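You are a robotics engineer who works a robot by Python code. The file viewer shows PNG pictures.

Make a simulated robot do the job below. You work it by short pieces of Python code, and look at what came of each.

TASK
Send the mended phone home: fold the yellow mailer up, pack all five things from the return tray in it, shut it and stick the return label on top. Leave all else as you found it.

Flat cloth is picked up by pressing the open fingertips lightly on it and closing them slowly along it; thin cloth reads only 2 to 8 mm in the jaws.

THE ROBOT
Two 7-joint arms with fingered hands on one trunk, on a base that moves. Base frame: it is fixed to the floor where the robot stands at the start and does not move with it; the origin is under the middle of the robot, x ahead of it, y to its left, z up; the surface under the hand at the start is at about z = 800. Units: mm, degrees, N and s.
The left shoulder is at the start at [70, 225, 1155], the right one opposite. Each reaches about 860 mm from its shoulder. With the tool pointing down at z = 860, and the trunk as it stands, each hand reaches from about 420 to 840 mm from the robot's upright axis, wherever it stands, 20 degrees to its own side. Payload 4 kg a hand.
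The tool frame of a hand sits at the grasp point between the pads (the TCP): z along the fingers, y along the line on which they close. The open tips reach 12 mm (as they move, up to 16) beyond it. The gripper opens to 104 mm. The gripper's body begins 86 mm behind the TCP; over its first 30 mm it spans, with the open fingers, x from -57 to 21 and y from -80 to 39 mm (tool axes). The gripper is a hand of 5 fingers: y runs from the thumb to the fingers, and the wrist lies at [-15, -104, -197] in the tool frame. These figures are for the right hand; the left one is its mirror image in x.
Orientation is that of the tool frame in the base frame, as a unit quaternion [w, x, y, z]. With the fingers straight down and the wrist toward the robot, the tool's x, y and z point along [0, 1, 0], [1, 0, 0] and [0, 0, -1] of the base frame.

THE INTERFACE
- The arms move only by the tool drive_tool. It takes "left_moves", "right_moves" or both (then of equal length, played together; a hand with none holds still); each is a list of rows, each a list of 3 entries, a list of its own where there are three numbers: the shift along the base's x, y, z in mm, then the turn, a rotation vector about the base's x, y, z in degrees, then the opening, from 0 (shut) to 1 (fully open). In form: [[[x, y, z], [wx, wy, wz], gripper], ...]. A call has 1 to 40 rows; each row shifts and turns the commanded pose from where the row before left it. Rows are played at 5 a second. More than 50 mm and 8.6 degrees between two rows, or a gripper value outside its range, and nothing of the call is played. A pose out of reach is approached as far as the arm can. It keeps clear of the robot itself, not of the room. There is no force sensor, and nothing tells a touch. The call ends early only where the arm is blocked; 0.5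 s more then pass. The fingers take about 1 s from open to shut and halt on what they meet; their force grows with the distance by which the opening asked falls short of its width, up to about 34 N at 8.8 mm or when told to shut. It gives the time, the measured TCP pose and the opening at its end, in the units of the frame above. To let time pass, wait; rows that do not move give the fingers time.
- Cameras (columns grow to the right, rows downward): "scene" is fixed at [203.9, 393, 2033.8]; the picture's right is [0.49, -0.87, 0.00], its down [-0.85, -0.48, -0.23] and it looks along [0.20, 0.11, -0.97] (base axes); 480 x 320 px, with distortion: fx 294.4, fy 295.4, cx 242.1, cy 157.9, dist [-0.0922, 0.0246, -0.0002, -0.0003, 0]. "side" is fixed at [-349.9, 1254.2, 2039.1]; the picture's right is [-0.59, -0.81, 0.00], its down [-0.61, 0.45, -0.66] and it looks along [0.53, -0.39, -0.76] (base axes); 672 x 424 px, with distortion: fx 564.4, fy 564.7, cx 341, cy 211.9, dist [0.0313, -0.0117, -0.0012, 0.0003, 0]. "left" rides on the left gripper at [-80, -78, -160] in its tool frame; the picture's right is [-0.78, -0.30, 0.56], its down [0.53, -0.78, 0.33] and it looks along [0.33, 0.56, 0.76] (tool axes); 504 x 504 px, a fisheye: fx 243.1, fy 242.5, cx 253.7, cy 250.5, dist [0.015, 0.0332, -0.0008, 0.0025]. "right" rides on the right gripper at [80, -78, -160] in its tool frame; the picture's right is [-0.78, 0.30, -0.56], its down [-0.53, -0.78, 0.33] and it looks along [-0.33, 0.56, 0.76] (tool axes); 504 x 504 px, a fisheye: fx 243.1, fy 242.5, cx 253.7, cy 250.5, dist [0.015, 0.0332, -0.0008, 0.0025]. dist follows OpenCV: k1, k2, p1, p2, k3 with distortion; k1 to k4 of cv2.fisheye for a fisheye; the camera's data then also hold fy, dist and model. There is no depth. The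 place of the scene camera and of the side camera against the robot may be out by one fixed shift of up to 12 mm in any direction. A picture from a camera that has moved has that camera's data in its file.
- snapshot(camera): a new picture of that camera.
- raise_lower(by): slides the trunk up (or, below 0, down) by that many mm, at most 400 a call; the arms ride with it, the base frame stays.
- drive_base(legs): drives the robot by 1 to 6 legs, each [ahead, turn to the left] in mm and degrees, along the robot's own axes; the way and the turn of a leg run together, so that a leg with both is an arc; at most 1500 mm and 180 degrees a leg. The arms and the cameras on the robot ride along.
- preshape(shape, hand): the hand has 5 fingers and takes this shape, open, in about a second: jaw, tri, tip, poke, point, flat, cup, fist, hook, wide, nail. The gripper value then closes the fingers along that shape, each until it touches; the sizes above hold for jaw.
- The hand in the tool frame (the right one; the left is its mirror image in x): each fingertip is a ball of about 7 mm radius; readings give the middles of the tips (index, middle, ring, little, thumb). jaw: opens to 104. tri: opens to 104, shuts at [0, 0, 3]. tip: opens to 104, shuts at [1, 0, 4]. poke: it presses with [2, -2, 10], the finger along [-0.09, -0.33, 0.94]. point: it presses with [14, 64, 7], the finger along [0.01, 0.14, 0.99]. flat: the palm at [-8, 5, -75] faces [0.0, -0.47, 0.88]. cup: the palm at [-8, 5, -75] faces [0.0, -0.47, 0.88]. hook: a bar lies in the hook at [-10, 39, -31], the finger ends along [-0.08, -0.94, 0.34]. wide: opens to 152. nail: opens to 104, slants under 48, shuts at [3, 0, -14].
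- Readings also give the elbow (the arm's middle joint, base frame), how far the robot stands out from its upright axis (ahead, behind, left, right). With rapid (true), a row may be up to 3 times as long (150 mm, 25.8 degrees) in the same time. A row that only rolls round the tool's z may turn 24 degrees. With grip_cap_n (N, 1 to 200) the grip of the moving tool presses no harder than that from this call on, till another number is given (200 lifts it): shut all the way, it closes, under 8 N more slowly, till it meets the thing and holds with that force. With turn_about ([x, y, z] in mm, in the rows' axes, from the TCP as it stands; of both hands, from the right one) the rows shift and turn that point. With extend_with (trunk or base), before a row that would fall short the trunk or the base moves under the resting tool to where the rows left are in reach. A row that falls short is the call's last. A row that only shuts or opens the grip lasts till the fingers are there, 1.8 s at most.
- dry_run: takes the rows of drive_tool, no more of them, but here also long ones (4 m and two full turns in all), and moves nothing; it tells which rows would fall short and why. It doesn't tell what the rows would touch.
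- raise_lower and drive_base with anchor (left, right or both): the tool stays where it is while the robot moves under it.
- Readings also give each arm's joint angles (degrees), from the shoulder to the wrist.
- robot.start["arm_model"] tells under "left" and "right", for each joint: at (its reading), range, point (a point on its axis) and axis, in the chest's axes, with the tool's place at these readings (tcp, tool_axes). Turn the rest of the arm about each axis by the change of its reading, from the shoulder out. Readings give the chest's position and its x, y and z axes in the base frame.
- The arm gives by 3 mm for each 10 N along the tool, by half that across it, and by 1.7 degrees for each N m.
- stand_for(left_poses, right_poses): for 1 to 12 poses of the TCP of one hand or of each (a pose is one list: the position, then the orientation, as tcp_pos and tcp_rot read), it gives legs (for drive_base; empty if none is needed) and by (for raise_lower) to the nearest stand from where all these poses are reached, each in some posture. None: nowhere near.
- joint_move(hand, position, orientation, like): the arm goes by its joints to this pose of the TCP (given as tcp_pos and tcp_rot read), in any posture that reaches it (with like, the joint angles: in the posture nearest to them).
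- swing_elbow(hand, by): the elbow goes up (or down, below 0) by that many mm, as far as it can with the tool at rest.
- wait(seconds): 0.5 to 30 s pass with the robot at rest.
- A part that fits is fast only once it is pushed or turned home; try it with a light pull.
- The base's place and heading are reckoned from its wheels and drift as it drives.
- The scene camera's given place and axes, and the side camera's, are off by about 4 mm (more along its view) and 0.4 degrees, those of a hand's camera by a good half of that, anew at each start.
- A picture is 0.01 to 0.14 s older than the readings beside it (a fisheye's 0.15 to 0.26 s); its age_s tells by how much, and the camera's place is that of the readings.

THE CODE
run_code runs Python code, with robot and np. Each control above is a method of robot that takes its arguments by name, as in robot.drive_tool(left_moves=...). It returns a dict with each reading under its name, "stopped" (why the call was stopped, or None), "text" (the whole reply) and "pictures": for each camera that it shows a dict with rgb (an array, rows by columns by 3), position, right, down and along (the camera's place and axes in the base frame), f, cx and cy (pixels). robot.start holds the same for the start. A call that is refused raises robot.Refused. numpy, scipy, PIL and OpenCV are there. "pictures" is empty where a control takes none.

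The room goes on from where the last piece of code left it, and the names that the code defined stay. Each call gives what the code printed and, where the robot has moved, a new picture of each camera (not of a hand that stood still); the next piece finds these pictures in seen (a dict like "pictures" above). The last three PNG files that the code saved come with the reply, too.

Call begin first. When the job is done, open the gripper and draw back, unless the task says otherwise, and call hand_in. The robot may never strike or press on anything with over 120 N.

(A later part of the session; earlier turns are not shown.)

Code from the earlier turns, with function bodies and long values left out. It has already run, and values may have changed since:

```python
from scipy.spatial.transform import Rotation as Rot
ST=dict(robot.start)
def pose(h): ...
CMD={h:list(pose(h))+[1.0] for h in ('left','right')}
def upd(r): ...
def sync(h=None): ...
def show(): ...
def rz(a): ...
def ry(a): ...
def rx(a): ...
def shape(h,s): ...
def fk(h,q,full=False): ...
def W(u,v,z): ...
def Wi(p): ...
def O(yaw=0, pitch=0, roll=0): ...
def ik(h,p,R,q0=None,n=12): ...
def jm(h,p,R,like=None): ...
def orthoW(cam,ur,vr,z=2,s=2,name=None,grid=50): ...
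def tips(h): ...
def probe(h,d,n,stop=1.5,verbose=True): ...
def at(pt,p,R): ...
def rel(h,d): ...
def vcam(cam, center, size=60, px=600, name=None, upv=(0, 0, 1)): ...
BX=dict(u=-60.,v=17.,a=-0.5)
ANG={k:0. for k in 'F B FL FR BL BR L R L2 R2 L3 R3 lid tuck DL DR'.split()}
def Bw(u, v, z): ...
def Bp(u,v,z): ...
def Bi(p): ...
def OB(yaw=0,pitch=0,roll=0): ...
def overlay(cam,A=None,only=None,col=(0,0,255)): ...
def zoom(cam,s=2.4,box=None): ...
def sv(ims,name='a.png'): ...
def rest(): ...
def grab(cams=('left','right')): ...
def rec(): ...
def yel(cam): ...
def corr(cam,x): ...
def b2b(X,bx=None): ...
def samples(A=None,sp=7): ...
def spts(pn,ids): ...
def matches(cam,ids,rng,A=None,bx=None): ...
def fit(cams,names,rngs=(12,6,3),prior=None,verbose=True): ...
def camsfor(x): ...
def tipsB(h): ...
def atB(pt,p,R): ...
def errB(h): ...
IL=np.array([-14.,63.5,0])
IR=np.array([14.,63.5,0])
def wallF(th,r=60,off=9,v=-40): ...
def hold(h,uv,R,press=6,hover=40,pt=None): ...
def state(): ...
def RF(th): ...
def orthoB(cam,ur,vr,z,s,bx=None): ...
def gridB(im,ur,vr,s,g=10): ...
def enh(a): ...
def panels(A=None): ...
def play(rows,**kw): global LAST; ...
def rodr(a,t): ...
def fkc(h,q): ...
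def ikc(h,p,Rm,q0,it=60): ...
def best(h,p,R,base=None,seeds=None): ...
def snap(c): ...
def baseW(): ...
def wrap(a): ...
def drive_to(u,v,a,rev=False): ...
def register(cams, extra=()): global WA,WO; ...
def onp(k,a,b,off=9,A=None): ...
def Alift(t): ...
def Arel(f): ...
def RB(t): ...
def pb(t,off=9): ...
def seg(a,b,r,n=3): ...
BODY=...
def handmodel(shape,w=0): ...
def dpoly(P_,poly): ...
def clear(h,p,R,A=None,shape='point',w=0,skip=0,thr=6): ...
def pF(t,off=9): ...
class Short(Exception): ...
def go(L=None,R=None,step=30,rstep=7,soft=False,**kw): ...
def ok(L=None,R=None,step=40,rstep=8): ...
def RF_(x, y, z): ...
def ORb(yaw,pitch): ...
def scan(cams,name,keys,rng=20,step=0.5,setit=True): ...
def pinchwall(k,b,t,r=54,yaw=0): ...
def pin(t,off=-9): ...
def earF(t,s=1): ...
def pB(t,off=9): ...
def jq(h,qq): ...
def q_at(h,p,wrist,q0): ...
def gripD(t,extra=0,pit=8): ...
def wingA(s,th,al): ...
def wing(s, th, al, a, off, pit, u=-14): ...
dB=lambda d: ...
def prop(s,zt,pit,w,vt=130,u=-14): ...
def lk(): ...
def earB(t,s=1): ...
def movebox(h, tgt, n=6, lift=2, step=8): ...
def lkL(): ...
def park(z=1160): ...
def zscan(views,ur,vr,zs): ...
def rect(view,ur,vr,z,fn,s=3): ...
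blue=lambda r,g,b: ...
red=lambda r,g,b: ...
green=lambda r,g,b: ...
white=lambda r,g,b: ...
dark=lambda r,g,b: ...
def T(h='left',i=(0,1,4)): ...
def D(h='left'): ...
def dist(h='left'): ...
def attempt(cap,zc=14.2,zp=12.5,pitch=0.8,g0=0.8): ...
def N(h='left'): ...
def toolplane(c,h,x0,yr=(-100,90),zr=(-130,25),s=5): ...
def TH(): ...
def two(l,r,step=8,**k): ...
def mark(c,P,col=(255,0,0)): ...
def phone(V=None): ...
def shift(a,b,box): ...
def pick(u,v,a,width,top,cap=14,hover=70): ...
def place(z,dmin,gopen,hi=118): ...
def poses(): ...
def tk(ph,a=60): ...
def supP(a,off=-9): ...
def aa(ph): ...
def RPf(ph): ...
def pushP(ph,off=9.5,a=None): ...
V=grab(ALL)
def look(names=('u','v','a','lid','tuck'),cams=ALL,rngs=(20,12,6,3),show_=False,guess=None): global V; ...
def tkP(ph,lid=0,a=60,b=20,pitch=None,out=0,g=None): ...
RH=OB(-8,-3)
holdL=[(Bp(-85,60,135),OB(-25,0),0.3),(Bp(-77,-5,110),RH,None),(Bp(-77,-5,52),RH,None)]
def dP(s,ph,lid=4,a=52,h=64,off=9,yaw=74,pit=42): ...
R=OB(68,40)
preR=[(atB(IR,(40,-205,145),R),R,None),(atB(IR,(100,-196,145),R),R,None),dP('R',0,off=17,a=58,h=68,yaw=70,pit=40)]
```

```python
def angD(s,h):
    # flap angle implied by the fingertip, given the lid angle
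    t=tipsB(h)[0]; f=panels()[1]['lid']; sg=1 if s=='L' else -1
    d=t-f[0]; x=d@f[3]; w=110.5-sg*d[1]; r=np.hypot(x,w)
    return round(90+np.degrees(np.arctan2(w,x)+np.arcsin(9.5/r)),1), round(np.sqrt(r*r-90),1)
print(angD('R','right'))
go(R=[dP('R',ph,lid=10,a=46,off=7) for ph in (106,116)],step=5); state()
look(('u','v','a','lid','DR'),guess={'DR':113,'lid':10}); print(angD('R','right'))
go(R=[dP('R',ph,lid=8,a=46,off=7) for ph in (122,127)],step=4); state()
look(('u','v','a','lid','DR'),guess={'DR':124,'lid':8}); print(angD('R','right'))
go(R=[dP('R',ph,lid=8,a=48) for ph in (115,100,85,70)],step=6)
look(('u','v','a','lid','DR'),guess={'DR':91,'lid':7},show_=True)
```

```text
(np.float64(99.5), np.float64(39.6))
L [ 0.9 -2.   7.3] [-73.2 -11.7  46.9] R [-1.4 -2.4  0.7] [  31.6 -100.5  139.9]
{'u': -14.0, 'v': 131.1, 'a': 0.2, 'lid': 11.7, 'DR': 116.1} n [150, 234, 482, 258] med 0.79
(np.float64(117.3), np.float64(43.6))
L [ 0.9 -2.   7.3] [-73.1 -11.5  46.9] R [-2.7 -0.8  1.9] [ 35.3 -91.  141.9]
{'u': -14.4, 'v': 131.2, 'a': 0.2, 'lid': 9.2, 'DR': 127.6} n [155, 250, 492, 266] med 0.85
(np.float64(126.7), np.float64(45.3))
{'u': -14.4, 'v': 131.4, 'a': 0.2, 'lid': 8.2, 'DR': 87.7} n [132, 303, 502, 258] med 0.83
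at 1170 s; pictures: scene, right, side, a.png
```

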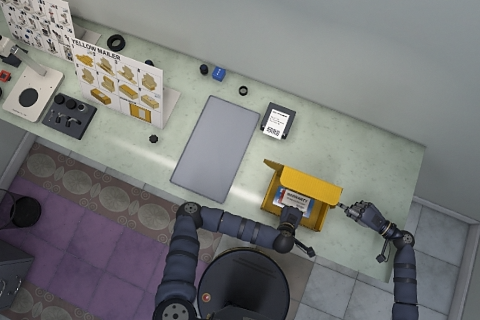

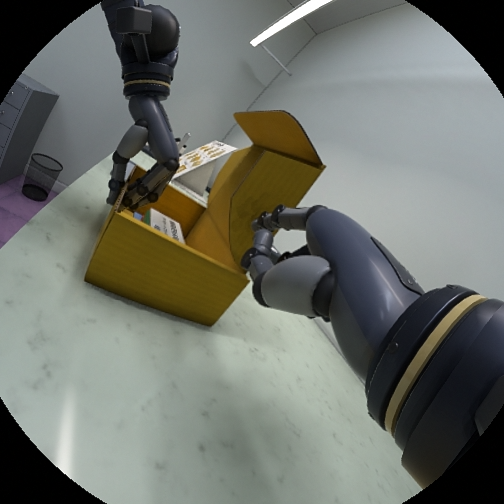

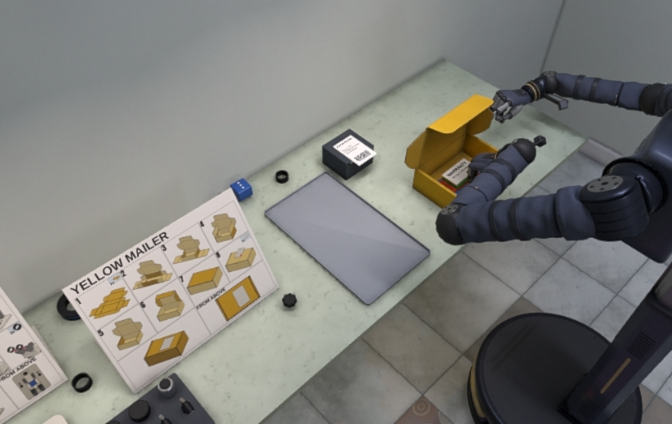

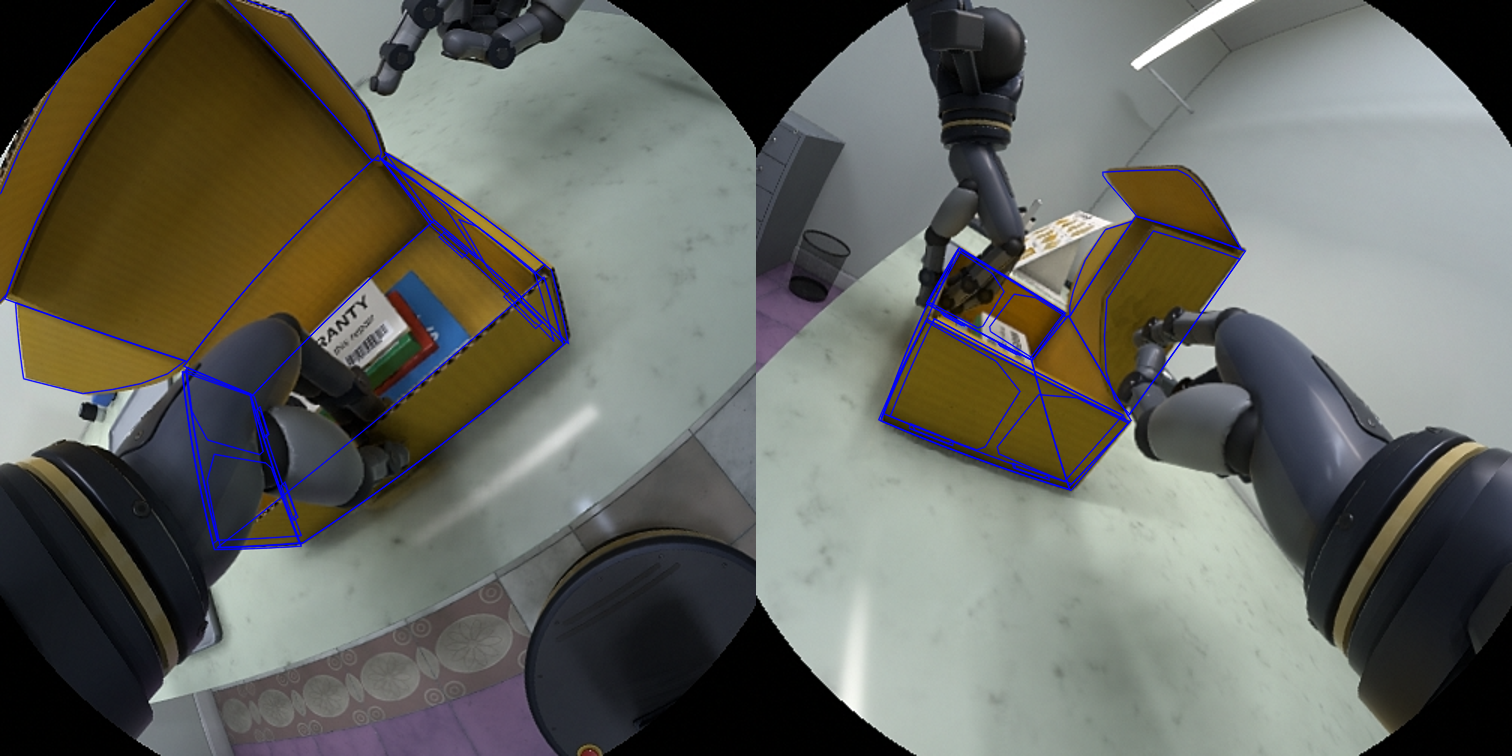

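```python
go(R=[dP('R',ph,lid=8,a=46,off=7) for ph in (85,100,115,127,133)],step=5); state()
look(('u','v','a','lid','DR'),guess={'DR':132,'lid':7}); print(angD('R','right'))
go(R=[dP('R',ph,lid=8,a=48) for ph in (120,105,90,75)],step=5)
look(('u','v','a','lid','DR'),guess={'DR':93,'lid':7},show_=True)
fit([V['left']],['DR'],rngs=(6,3))
```

```text
L [ 0.8 -2.3  6.6] [-73.1 -12.5  47.5] R [-0.6 -0.2 -1. ] [ 40.1 -86.1 139.5]
{'u': -14.1, 'v': 132.4, 'a': 0.5, 'lid': 7.0, 'DR': 132.6} n [123, 253, 489, 263] med 0.70
(np.float64(131.0), np.float64(46.2))
{'u': -14.8, 'v': 132.7, 'a': 0.8, 'lid': 7.6, 'DR': 94.2} n [121, 275, 506, 255] med 0.73
{'DR': 94.5} n [120] med 0.65
at 1177 s; pictures: scene, right, side, a.png
```

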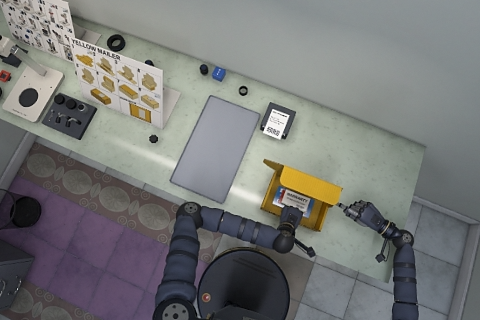

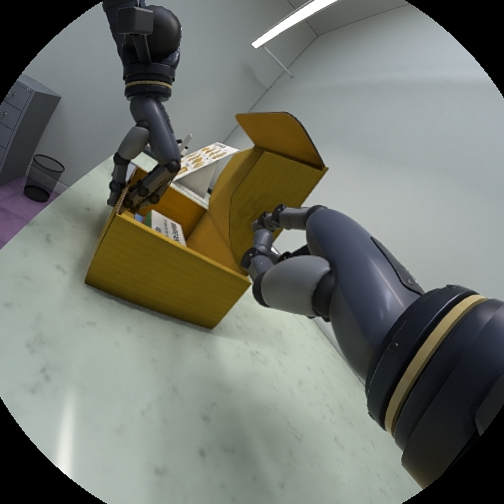

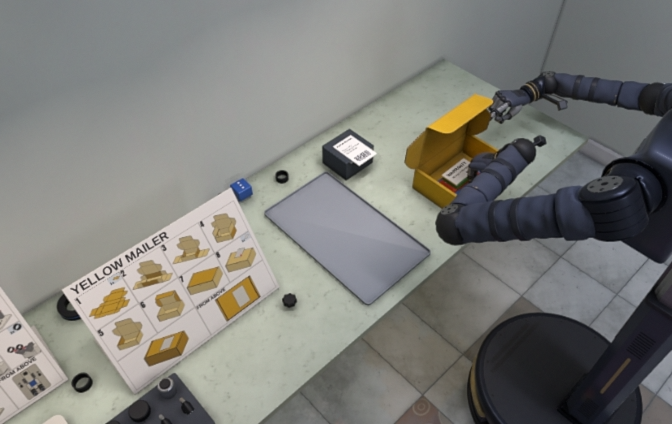

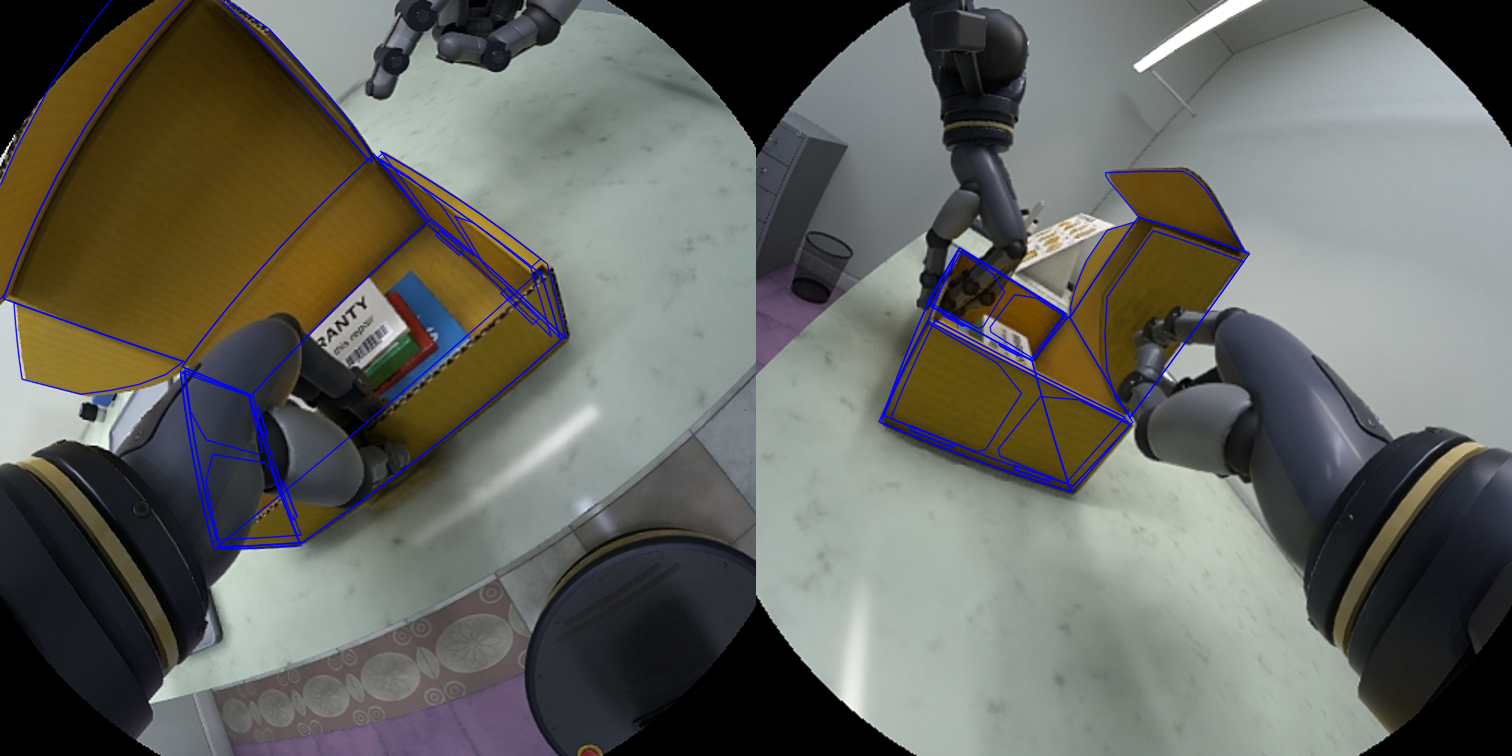

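```python
R=OB(74,42)
go(R=[(atB(IR,(10,-185,150),R),R,None),(Bp(-70,-190,150),OB(60,15),None)],step=20)
go(L=(CMD['left'][0]+np.array([0,0,6.5]),),step=4); go(L=(None,None,0.3),grip_cap_n=200)
go(L=[(Bp(-77,-5,115),RH,None),(Bp(-85,60,135),OB(-25,0),None),(Bp(-70,140,140),OB(-60,8),None),(Bp(-60,210,150),OB(-70,25),None)],step=25)
sync(); shape('left','point'); shape('right','jaw'); go(R=(None,None,0.3))
look(('u','v','a','lid','tuck','DL','DR'))
RH=OB(8,-3)
holdR=[(Bp(-85,-60,135),OB(25,0),0.3),(Bp(-77,5,110),RH,None),(Bp(-77,5,52),RH,None)]
R=OB(-68,40)
preL=[(atB(IL,(40,205,145),R),R,None),(atB(IL,(98,196,145),R),R,None),dP('L',0,lid=ANG['lid'],off=17,a=58,h=68,yaw=70,pit=40)]
r1=ok(R=holdR); r2=ok(L=preL+[dP('L',ph) for ph in range(0,136,10)]); print(r1,r2,[clear('left',p,R,thr=8) for p,R,_ in preL],[clear('right',p,R,shape='jaw',w=31,thr=8) for p,R,_ in holdR])
assert r1.startswith('every') and r2.startswith('every')
go(R=holdR,step=25); print(tipsB('right').round(0).tolist())
go(R=(None,None,0.0),grip_cap_n=30); upd(robot.wait(seconds=0.6))
go(R=(CMD['right'][0]-np.array([0,0,7]),),step=4); state(); print(ST['right_width'])
look()
go(L=preL)
go(L=[dP('L',ph,a=np.interp(ph,[0,40],[56,53]),lid=np.interp(ph,[0,30],[7,8])) for ph in (0,12,25,37,50)],step=6); state()
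look(('u','v','a','lid','DL'),guess={'DL':40,'lid':18},show_=True)
```

```text
{'u': -15.9, 'v': 134.7, 'a': 0.7, 'lid': 8.2, 'tuck': 75.4, 'DL': 2.5, 'DR': 92.7} n [304, 325, 554, 298] med 0.38
every row is in reach every row is in reach [{}, {}, {'DL': (8, [-13, 60, -14])}] [{}, {}, {}]
[[-58.0, 14.0, 46.0], [-55.0, -3.0, 47.0], [-52.0, -17.0, 49.0], [-47.0, -33.0, 62.0], [-101.0, 2.0, 50.0]]
L [-1.   0.   0.3] [-53.4 151.  175.8] R [-1.   0.4  5.7] [-73.3  13.4  46.7]
0.0
{'u': -15.9, 'v': 135.3, 'a': 0.6, 'lid': 8.6, 'tuck': 75.7} n [165, 134, 512, 193] med 0.52
L [0.6 1.2 1.1] [ 45.  154.7 140.8] R [-0.9  0.5  5.6] [-73.1  10.9  46.4]
{'u': -16.6, 'v': 135.3, 'a': 0.7, 'lid': 18.6, 'DL': 48.7} n [330, 135, 588, 295] med 0.72
at 1204 s; pictures: scene, right, left, side, a.png
```

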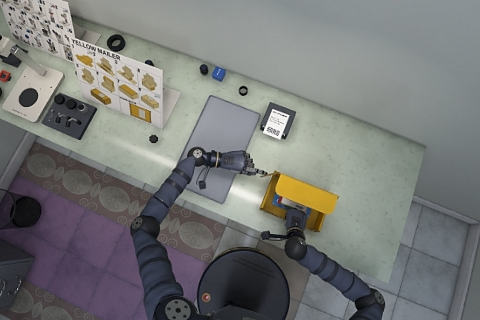

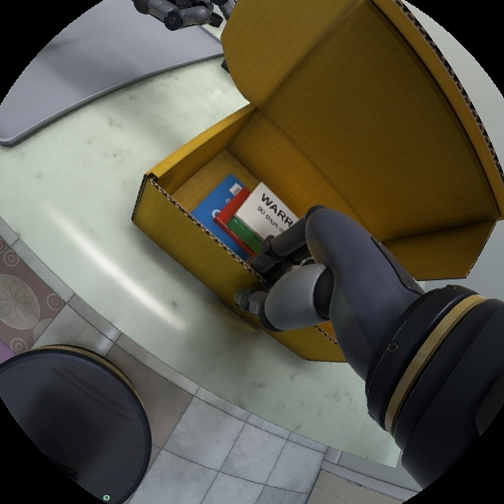

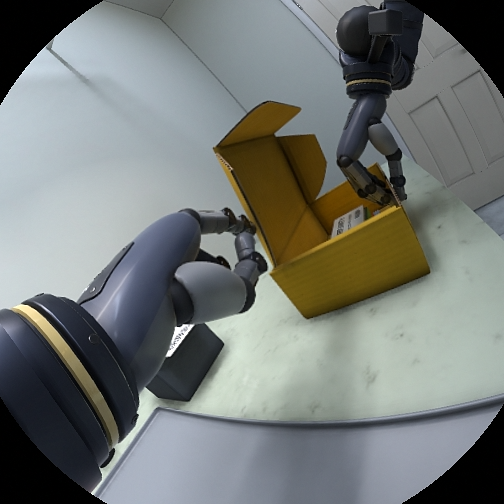

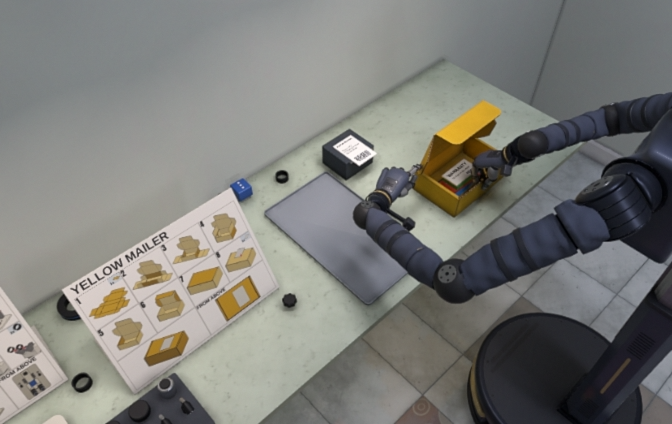

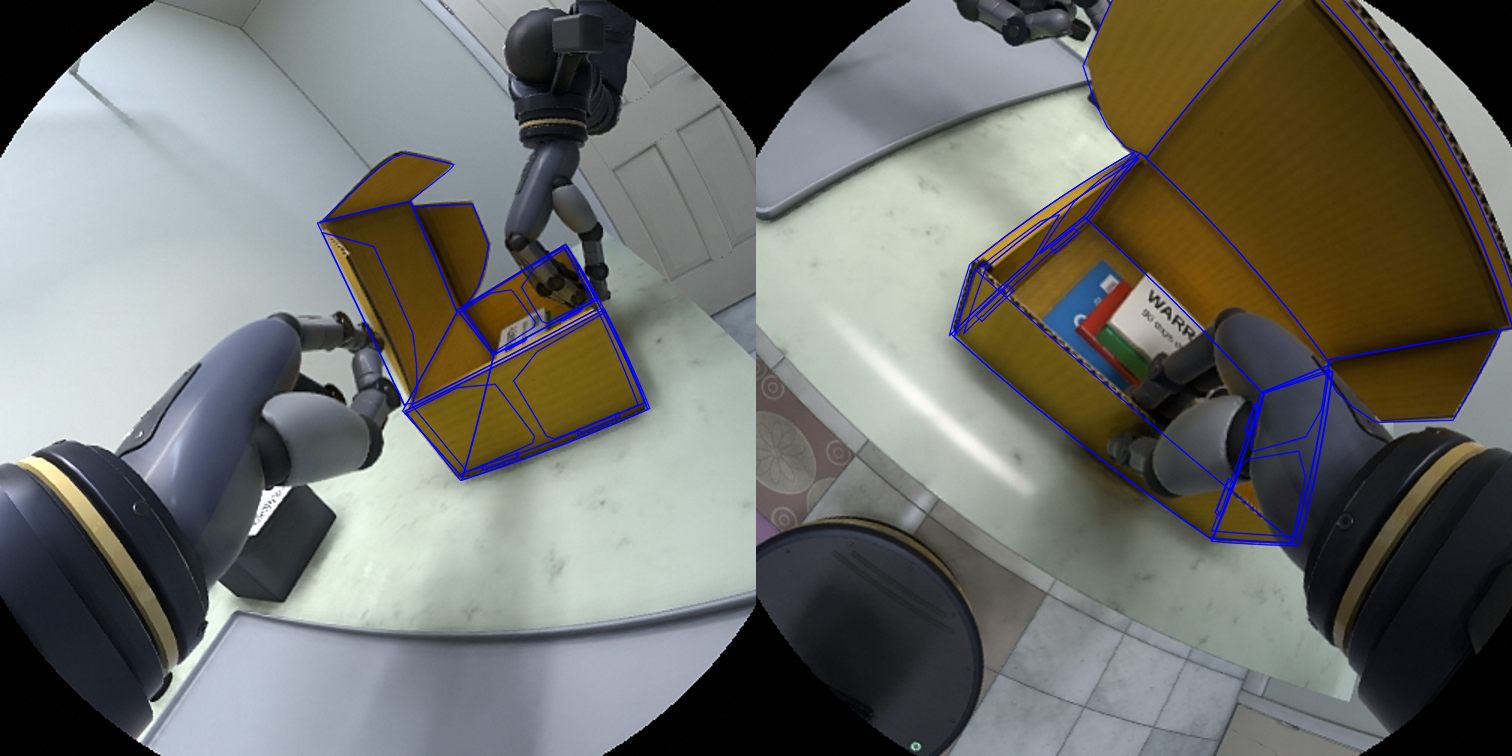

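```python
go(L=[dP('L',ph,lid=5,a=52) for ph in (62,75)]+[dP('L',ph,lid=3,a=51) for ph in (88,100)],step=5); state()
look(('u','v','a','lid','DL'),guess={'DL':97,'lid':13}); print(angD('L','left'))
go(L=[dP('L',ph,lid=10,a=46,off=7) for ph in (106,116)]+[dP('L',ph,lid=8,a=46,off=7) for ph in (122,127,131)],step=4); state()
look(('u','v','a','lid','DL'),guess={'DL':130,'lid':8}); print(angD('L','left'))
go(L=[dP('L',ph,lid=8,a=48) for ph in (120,105,90,75)],step=5)
look(('u','v','a','lid','DL'),guess={'DL':92,'lid':7},show_=True)
fit([V['right']],['DL'],rngs=(6,3))
```

```text
L [-2.8  0.4  1.7] [ 30.1 111.4 147.2] R [-1.   0.5  5.6] [-72.5  11.1  46.4]
{'u': -16.2, 'v': 135.0, 'a': 0.8, 'lid': 13.6, 'DL': -172.8} n [276, 138, 588, 276] med 0.73
(np.float64(101.4), np.float64(40.9))
L [-1.7  2.5  2. ] [ 37.6  89.7 142.8] R [-0.7  0.4  5.6] [-72.6  11.4  46.4]
{'u': -15.3, 'v': 134.4, 'a': 0.3, 'lid': 7.9, 'DL': 118.2} n [270, 134, 511, 280] med 0.56
(np.float64(127.4), np.float64(47.3))
{'u': -15.5, 'v': 134.7, 'a': 0.4, 'lid': 8.4, 'DL': 91.7} n [303, 142, 538, 285] med 0.60
{'DL': 91.7} n [144] med 0.51
at 1214 s; pictures: scene, left, side, a.png
```

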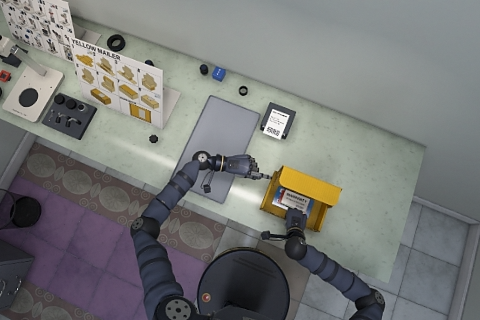

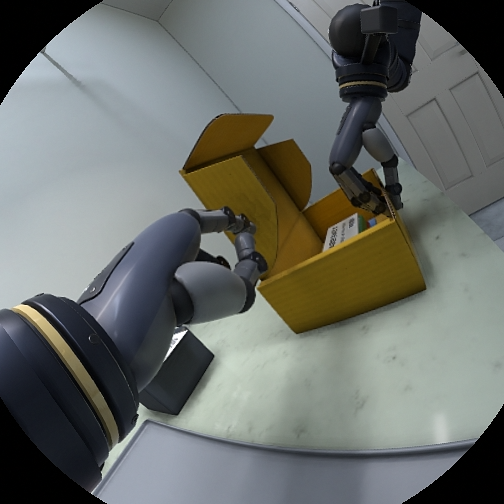

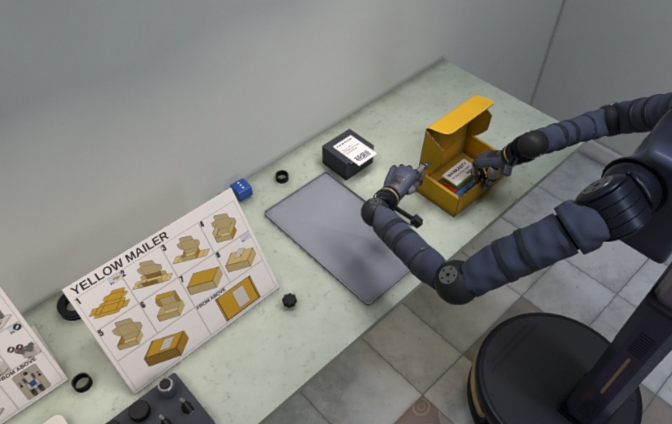

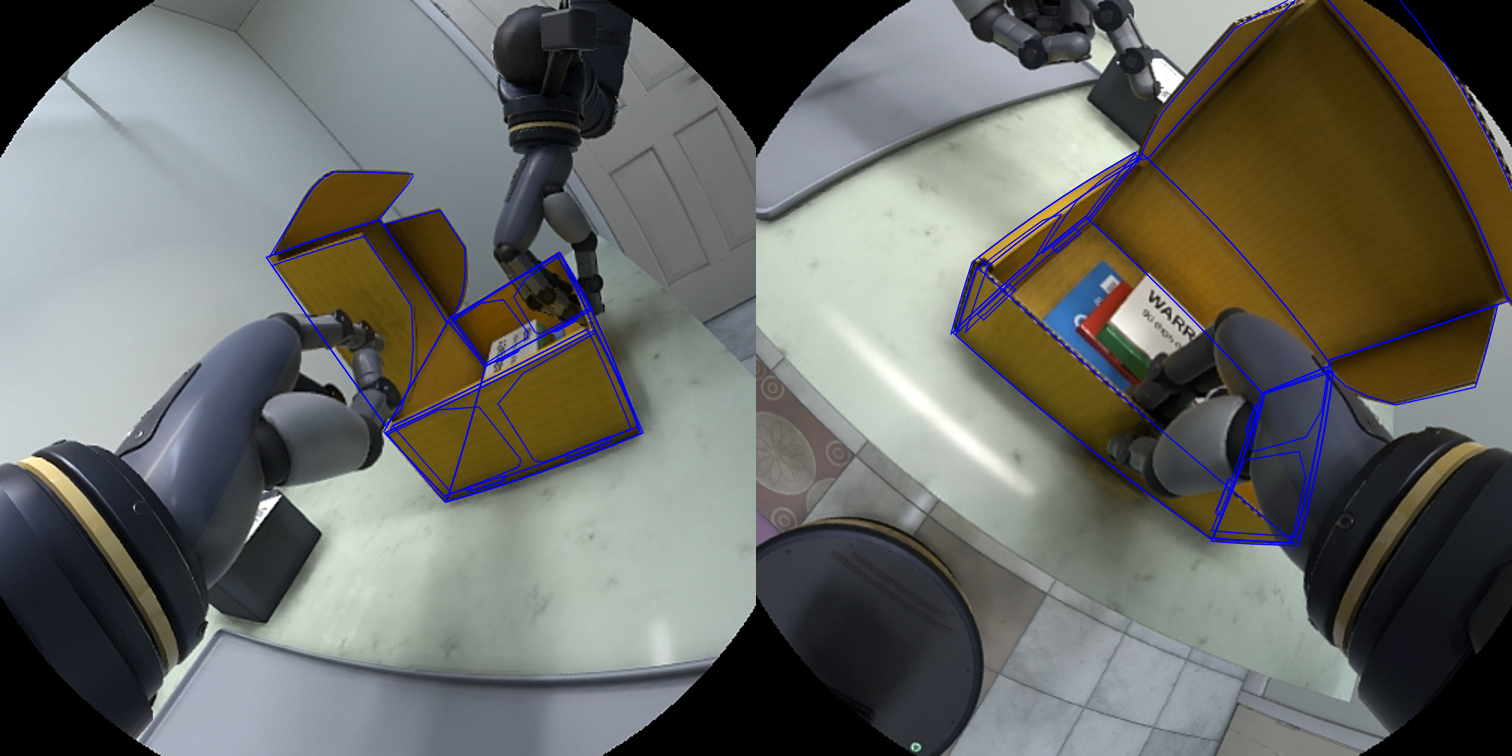

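```python
state()
look(names=('u','v','a','lid','tuck'),show_=False)
print(BX, ANG)
import inspect
```

```text
L [-0.8 -0.7  2.3] [ 34.  131.1 142.6] R [-0.6  0.3  5.6] [-73.3  11.1  46.4]
{'u': -15.5, 'v': 134.7, 'a': 0.4, 'lid': 8.4, 'tuck': 75.4} n [304, 132, 540, 285] med 0.60
{'u': -15.535025478173285, 'v': 134.6662841865932, 'a': 0.37716827155594274} {'F': 89.0, 'B': 86, 'FL': 90, 'FR': 90, 'BL': 90, 'BR': 90, 'L': 90, 'R': 89, 'L2': 90, 'R2': 90, 'L3': 90, 'R3': 90, 'lid': 8.370766932082322, 'tuck': 75.44341873870977, 'DL': 91.70257321873808, 'DR': 92.6955540480207}
at 1214 s; pictures: scene, side
```

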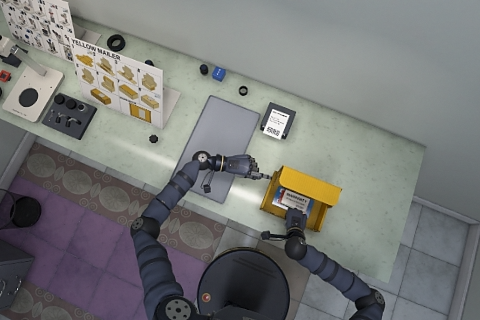

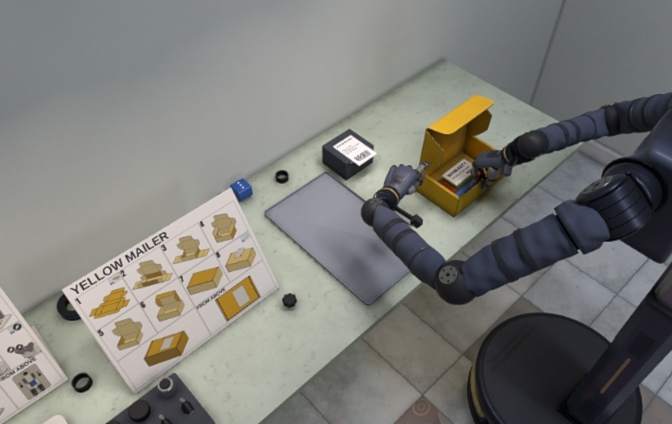

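```python
sv([overlay(zoom(V['left'],1.6)),overlay(zoom(V['right'],1.6))],'a.png')
```

```text
at 1214 s; pictures: a.png
```

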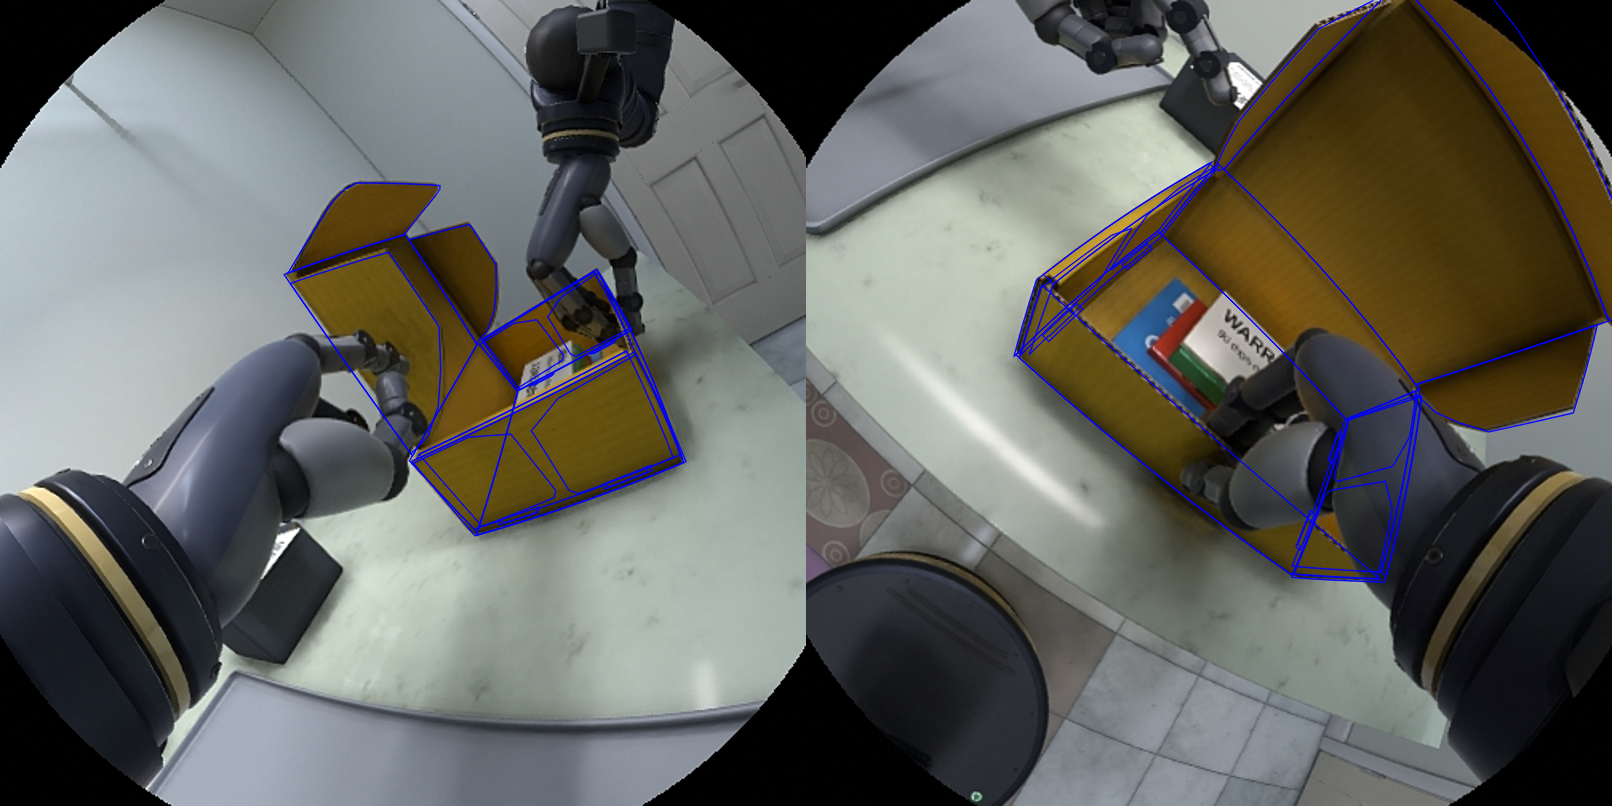

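```python
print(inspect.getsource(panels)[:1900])
print(BODY)
for lid in (8,20,30,45,55,60,65,70,75,80,85,90,94):
    row=[]
    for tk in (75,90,100,108):
        row.append(np.round(onp('tuck',73,0,0,{'lid':lid,'tuck':tk})[[0,2]]).tolist())
    print(lid, np.round(onp('lid',153.5,0,0,{'lid':lid})[[0,2]]), row, 'DL', np.round(onp('DL',70,70,0,{'lid':lid})), np.round(onp('DL',40,26,0,{'lid':lid})))
print(np.round(panels()[0]['F'],1))
print(np.round(panels()[0]['L3'],1))
print(np.round(panels()[0]['R3'],1))
```

```text
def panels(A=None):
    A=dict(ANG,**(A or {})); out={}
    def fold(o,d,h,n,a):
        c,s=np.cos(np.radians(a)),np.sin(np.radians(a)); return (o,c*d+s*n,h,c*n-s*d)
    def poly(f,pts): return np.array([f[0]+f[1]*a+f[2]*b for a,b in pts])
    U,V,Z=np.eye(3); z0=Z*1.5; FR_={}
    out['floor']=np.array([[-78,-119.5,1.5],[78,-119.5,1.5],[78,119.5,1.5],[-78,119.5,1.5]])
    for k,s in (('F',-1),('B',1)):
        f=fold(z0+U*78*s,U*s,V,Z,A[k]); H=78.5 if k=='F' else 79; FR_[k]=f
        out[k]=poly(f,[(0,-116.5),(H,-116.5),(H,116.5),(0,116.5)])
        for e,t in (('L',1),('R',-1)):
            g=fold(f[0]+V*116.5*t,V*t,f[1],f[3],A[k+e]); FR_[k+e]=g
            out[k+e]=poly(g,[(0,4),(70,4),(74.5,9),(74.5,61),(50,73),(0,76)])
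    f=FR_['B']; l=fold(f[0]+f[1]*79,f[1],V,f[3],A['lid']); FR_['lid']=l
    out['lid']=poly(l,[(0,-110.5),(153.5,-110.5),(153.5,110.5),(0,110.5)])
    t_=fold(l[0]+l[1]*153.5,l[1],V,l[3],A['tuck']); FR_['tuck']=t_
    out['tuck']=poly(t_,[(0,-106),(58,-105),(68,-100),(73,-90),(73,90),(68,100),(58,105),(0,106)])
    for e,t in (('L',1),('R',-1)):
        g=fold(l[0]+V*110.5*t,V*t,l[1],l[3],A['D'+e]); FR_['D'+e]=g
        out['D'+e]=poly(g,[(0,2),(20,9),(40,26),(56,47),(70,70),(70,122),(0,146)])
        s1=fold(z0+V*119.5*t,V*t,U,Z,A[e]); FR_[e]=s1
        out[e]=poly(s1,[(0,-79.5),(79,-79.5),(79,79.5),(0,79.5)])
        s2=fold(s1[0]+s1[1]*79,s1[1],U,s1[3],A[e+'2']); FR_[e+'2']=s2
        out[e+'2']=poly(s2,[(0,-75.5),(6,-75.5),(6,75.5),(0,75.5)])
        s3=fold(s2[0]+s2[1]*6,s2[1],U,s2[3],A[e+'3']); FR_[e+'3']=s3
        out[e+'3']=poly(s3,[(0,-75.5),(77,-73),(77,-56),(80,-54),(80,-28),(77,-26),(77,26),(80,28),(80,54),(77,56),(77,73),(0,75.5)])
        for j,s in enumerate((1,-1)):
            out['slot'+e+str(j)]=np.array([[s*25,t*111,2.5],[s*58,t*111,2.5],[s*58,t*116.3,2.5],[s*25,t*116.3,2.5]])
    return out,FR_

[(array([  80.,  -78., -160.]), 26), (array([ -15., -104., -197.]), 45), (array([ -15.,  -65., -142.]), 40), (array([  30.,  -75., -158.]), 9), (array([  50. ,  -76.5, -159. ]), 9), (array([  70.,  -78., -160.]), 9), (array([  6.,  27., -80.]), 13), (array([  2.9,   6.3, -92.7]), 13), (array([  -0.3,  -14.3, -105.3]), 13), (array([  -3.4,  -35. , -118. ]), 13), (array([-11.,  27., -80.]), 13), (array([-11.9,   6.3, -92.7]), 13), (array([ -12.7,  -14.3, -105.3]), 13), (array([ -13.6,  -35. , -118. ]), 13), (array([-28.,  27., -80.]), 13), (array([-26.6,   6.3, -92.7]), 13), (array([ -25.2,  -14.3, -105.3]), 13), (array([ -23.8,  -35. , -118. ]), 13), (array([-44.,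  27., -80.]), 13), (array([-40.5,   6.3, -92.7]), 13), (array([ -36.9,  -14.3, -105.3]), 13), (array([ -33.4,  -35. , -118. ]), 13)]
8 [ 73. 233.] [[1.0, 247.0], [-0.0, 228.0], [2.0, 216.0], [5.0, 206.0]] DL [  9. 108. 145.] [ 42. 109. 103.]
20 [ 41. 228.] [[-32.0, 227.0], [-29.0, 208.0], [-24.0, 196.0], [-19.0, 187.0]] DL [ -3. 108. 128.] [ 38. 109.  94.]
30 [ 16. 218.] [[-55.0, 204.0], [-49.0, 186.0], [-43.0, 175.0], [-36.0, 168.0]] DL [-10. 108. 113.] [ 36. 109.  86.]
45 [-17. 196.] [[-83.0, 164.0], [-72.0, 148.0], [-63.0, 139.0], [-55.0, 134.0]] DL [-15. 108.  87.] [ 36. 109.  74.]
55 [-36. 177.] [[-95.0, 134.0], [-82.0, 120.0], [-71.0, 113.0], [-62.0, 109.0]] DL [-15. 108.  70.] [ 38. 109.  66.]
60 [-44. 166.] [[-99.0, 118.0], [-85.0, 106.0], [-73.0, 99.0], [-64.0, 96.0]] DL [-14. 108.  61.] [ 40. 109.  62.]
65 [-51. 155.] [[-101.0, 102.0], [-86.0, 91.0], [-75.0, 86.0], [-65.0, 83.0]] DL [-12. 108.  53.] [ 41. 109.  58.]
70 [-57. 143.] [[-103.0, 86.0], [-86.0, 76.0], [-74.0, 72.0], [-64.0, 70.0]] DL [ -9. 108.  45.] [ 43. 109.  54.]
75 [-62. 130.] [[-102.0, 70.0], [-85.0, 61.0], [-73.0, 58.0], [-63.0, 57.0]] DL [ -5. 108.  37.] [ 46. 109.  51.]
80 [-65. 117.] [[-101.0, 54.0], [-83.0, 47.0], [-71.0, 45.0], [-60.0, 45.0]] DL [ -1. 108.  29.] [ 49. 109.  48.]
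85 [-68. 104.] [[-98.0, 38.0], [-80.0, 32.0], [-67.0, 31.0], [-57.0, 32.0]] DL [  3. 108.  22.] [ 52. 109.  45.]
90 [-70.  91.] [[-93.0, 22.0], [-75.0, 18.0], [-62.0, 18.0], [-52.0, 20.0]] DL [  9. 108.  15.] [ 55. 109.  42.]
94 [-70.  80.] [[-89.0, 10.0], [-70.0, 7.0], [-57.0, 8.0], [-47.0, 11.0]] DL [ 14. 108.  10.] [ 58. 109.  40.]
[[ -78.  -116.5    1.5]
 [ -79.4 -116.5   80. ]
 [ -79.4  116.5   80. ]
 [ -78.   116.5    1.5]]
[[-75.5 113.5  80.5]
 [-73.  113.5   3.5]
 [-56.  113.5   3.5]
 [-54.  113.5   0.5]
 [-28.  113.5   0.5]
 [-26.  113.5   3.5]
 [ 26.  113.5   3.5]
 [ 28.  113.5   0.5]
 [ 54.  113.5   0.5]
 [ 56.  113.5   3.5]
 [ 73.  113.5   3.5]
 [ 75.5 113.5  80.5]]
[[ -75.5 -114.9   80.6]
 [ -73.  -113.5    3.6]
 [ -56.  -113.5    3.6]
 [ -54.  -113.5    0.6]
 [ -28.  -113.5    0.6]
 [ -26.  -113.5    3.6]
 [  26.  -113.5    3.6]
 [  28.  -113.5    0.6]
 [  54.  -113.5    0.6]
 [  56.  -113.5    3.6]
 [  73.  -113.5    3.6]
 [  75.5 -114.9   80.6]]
at 1214 s; pictures: none, as the robot has not moved
```

```python
RLp=OB(-74,42)
go(L=(atB(IL,(10,190,150),RLp),RLp))
p0=CMD['right'][0].copy()
go(R=(p0+[0,0,6.5],),step=4)
go(R=(None,None,0.3))
go(R=[(Bp(-80,5,100),),(Bp(-95,0,125),)],step=20)
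def wedge(lid,tk,a1=130,a2=48,b=0,o1=8.5,o2=8.5,yaw=0,roll=0,A=None):
    A=dict(A or {},lid=lid,tuck=tk)
    P1=onp('lid',a1,b,o1,A); P2=onp('tuck',a2,b,o2,A); d=P1-P2
    pit=np.degrees(np.arctan2(d[2],d[0])); w=np.linalg.norm(d)
    R=OB(yaw,pit,roll); g=float(np.clip((w-15)/104,0,1))
    return (atB(np.array([0,0,5.]),(P1+P2)/2,R),R,g),pit,w
for lid,tk,a1,a2 in ((8,75,135,52),(15,85,135,52),(25,95,133,50),(40,104,130,48),(55,106,130,48),(66,106,130,48),(72,104,130,48)):
    (p,R,g),pit,w=wedge(lid,tk,a1,a2)
    print(lid,tk,np.round(Bi(p)),round(pit),round(w),round(g,2),clear('right',p,R,{'lid':lid,'tuck':tk},'jaw',g*104,thr=3),[ (round(b[0]),np.round(b[1]).tolist()) for b in best('right',p,R,seeds=[np.array(ST['right_joints'])] if 'right_joints' in ST else None)][:1])
print([k for k in ST])
state()
```

```text
8 75 [ 56.  -0. 238.] -31 69 0.52 {'lid': (0, [-11, 35, 4]), 'tuck': (1, [0, -35, 2])} [(22, [87.0, 8.0, -81.0, 62.0, 79.0, -93.0, 53.0])]
15 85 [ 35.  -0. 229.] -17 67 0.5 {'lid': (0, [-11, 34, 4]), 'tuck': (1, [0, -34, 2])} [(26, [85.0, 16.0, -81.0, 86.0, 66.0, -89.0, 67.0])]
25 95 [ 12.  -0. 213.] -2 64 0.47 {'lid': (0, [-11, 32, 4]), 'tuck': (1, [0, -32, 2])} [(22, [76.0, 20.0, -78.0, 104.0, 43.0, -93.0, 77.0])]
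40 104 [-16.  -0. 187.] 17 61 0.44 {'lid': (0, [-11, 30, 4]), 'tuck': (1, [0, -30, 2])} [(16, [37.0, 11.0, -56.0, 118.0, -7.0, -99.0, 55.0])]
55 106 [-40.   0. 157.] 33 60 0.43 {'lid': (0, [-11, 30, 4]), 'tuck': (1, [0, -30, 2])} [(23, [12.0, 8.0, -52.0, 121.0, -40.0, -76.0, 49.0])]
66 106 [-52.  -0. 132.] 44 60 0.43 {'lid': (0, [-11, 30, 4]), 'tuck': (1, [0, -30, 2])} [(27, [3.0, 10.0, -54.0, 117.0, -59.0, -63.0, 62.0])]
72 104 [-58.  -0. 117.] 49 61 0.44 {'F': (3, [0, -30, 2]), 'lid': (0, [-11, 30, 4]), 'tuck': (1, [0, -30, 2])} [(31, [0.0, 11.0, -54.0, 113.0, -69.0, -59.0, 70.0])]
['stopped', 'text', 't', 'left_tcp_pos', 'left_tcp_rot', 'left_width', 'left_shape', 'left_fingertips', 'left_joint angles', 'left_elbow', 'right_tcp_pos', 'right_tcp_rot', 'right_width', 'right_shape', 'right_fingertips', 'right_joint angles', 'right_elbow', 'trunk travel left (down, up)', 'robot x, y, heading', 'stands out', 'chest position', 'chest axes', 'pictures', 'arm_model', "right joints allow a turn about the tool's z of", "left joints allow a turn about the tool's z of", 'right hand out of reach, approached as far as the arm can', 'left hand out of reach, approached as far as the arm can']
L [ 0.3 -0.1  2.4] [  9.6 190.4 151.7] R [-1.9 -0.7  1.4] [-75.6   8.8 121.6]
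at 1219 s; pictures: scene, right, left, side
```

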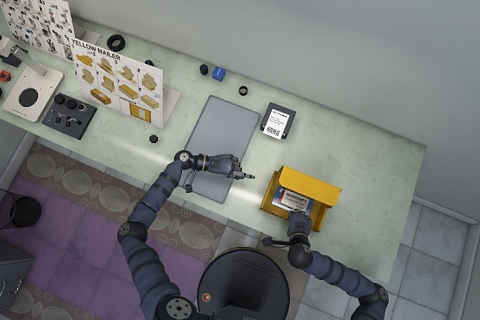

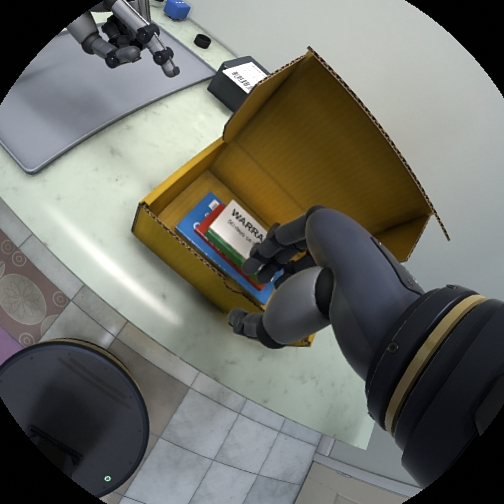

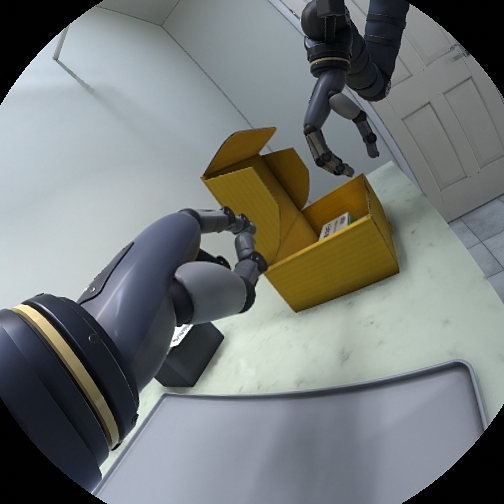

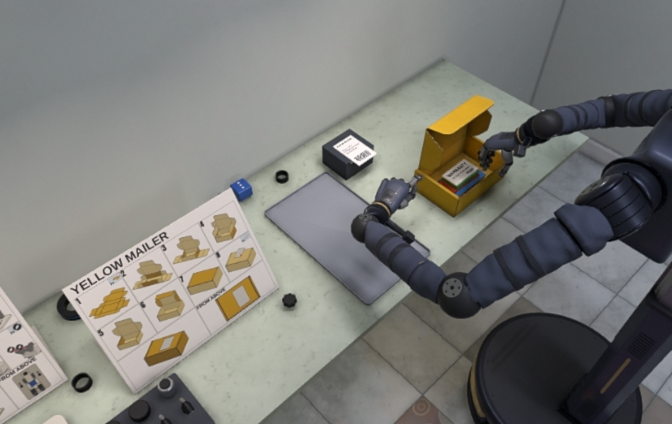

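```python
look()
seq=[(8,76),(14,84),(20,90),(28,97),(40,103),(55,105),(66,105),(72,103)]
WP=[wedge(l,t,131,49)[0] for l,t in seq]
(p,R,g),_,_=wedge(8.4,75.4,131,49,o1=17,o2=17)
pre=[(Bp(-120,0,190),OB(5,5),0.5),(Bp(-95,0,305),OB(0,0),0.7),(Bp(20,0,305),OB(0,-15),g),(p-R.apply([0,0,45]),R,g),(p,R,g)]
print(g,ok(R=pre)); print(ok(R=pre+WP))
for w in pre: print(np.round(Bi(w[0])),clear('right',w[0],w[1],None,'jaw',w[2]*104,thr=12))
for i in range(len(pre)-1):
    for f in (.25,.5,.75):
        a,b=pre[i],pre[i+1]; Rm=Rot.from_rotvec(f*(b[1]*a[1].inv()).as_rotvec())*a[1] if 'Rot' in globals() else a[1]
        c=clear('right',a[0]+(b[0]-a[0])*f,Rm,None,'jaw',104*(a[2]+(b[2]-a[2])*f),thr=10)
        if c: print(i,f,c)
print(ST['right_joint angles'],ST['trunk travel left (down, up)'])
```

```text
{'u': -16.1, 'v': 135.7, 'a': 0.1, 'lid': 8.7, 'tuck': 72.9} n [330, 209, 546, 287] med 0.62
0.6158024556312485 every row is in reach
every row is in reach
[-120.   -0.  190.] {}
[-95.  -0. 305.] {}
[ 20.  -0. 305.] {}
[ 88.  -0. 276.] {}
[ 61.  -0. 240.] {'lid': (9, [-11, 40, 4]), 'tuck': (8, [0, -40, 2])}
[46.8, 20.4, -69.1, 120.8, 21.6, -100.9, 67.8] [-735.0, 205.0]
at 1220 s; pictures: scene, side
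```

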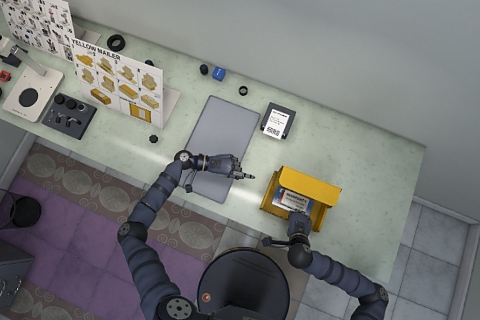

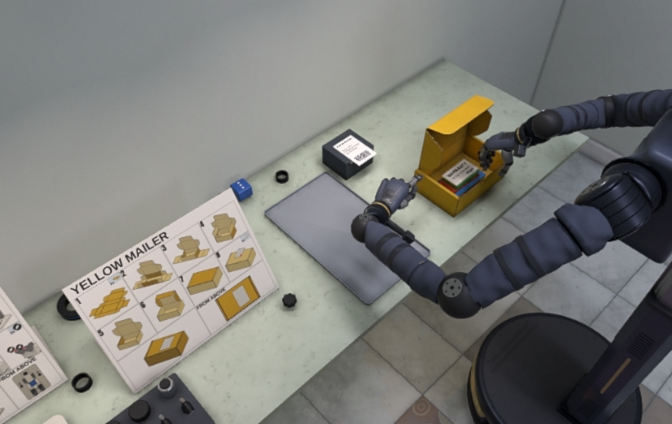

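```python
go(R=pre[:4])
look()
print(np.round(tipsB('right')))
(p,R,g),_,_=wedge(ANG['lid'],ANG['tuck'],131,49,o1=15,o2=15)
go(R=(p,R,g),step=15)
look(show_=True); state(); print(np.round(tipsB('right')))
```

```text
{'u': -15.0, 'v': 134.7, 'a': -0.2, 'lid': 8.7, 'tuck': 72.6} n [347, 314, 581, 410] med 0.79
[[116.   8. 251.]
 [117. -10. 251.]
 [120. -26. 254.]
 [129. -39. 262.]
 [ 54.   2. 298.]]
{'u': -16.4, 'v': 134.4, 'a': -0.0, 'lid': 8.4, 'tuck': 73.5} n [355, 224, 555, 399] med 0.76
L [0.8 0.9 2.6] [  9.7 191.7 151.9] R [-1.2 -1.   2.8] [ 88.1   5.4 215.3]
[[ 88.   5. 215.]
 [ 88. -11. 216.]
 [ 92. -29. 219.]
 [101. -43. 227.]
 [ 27.  -1. 264.]]
at 1226 s; pictures: scene, right, side, a.png
```

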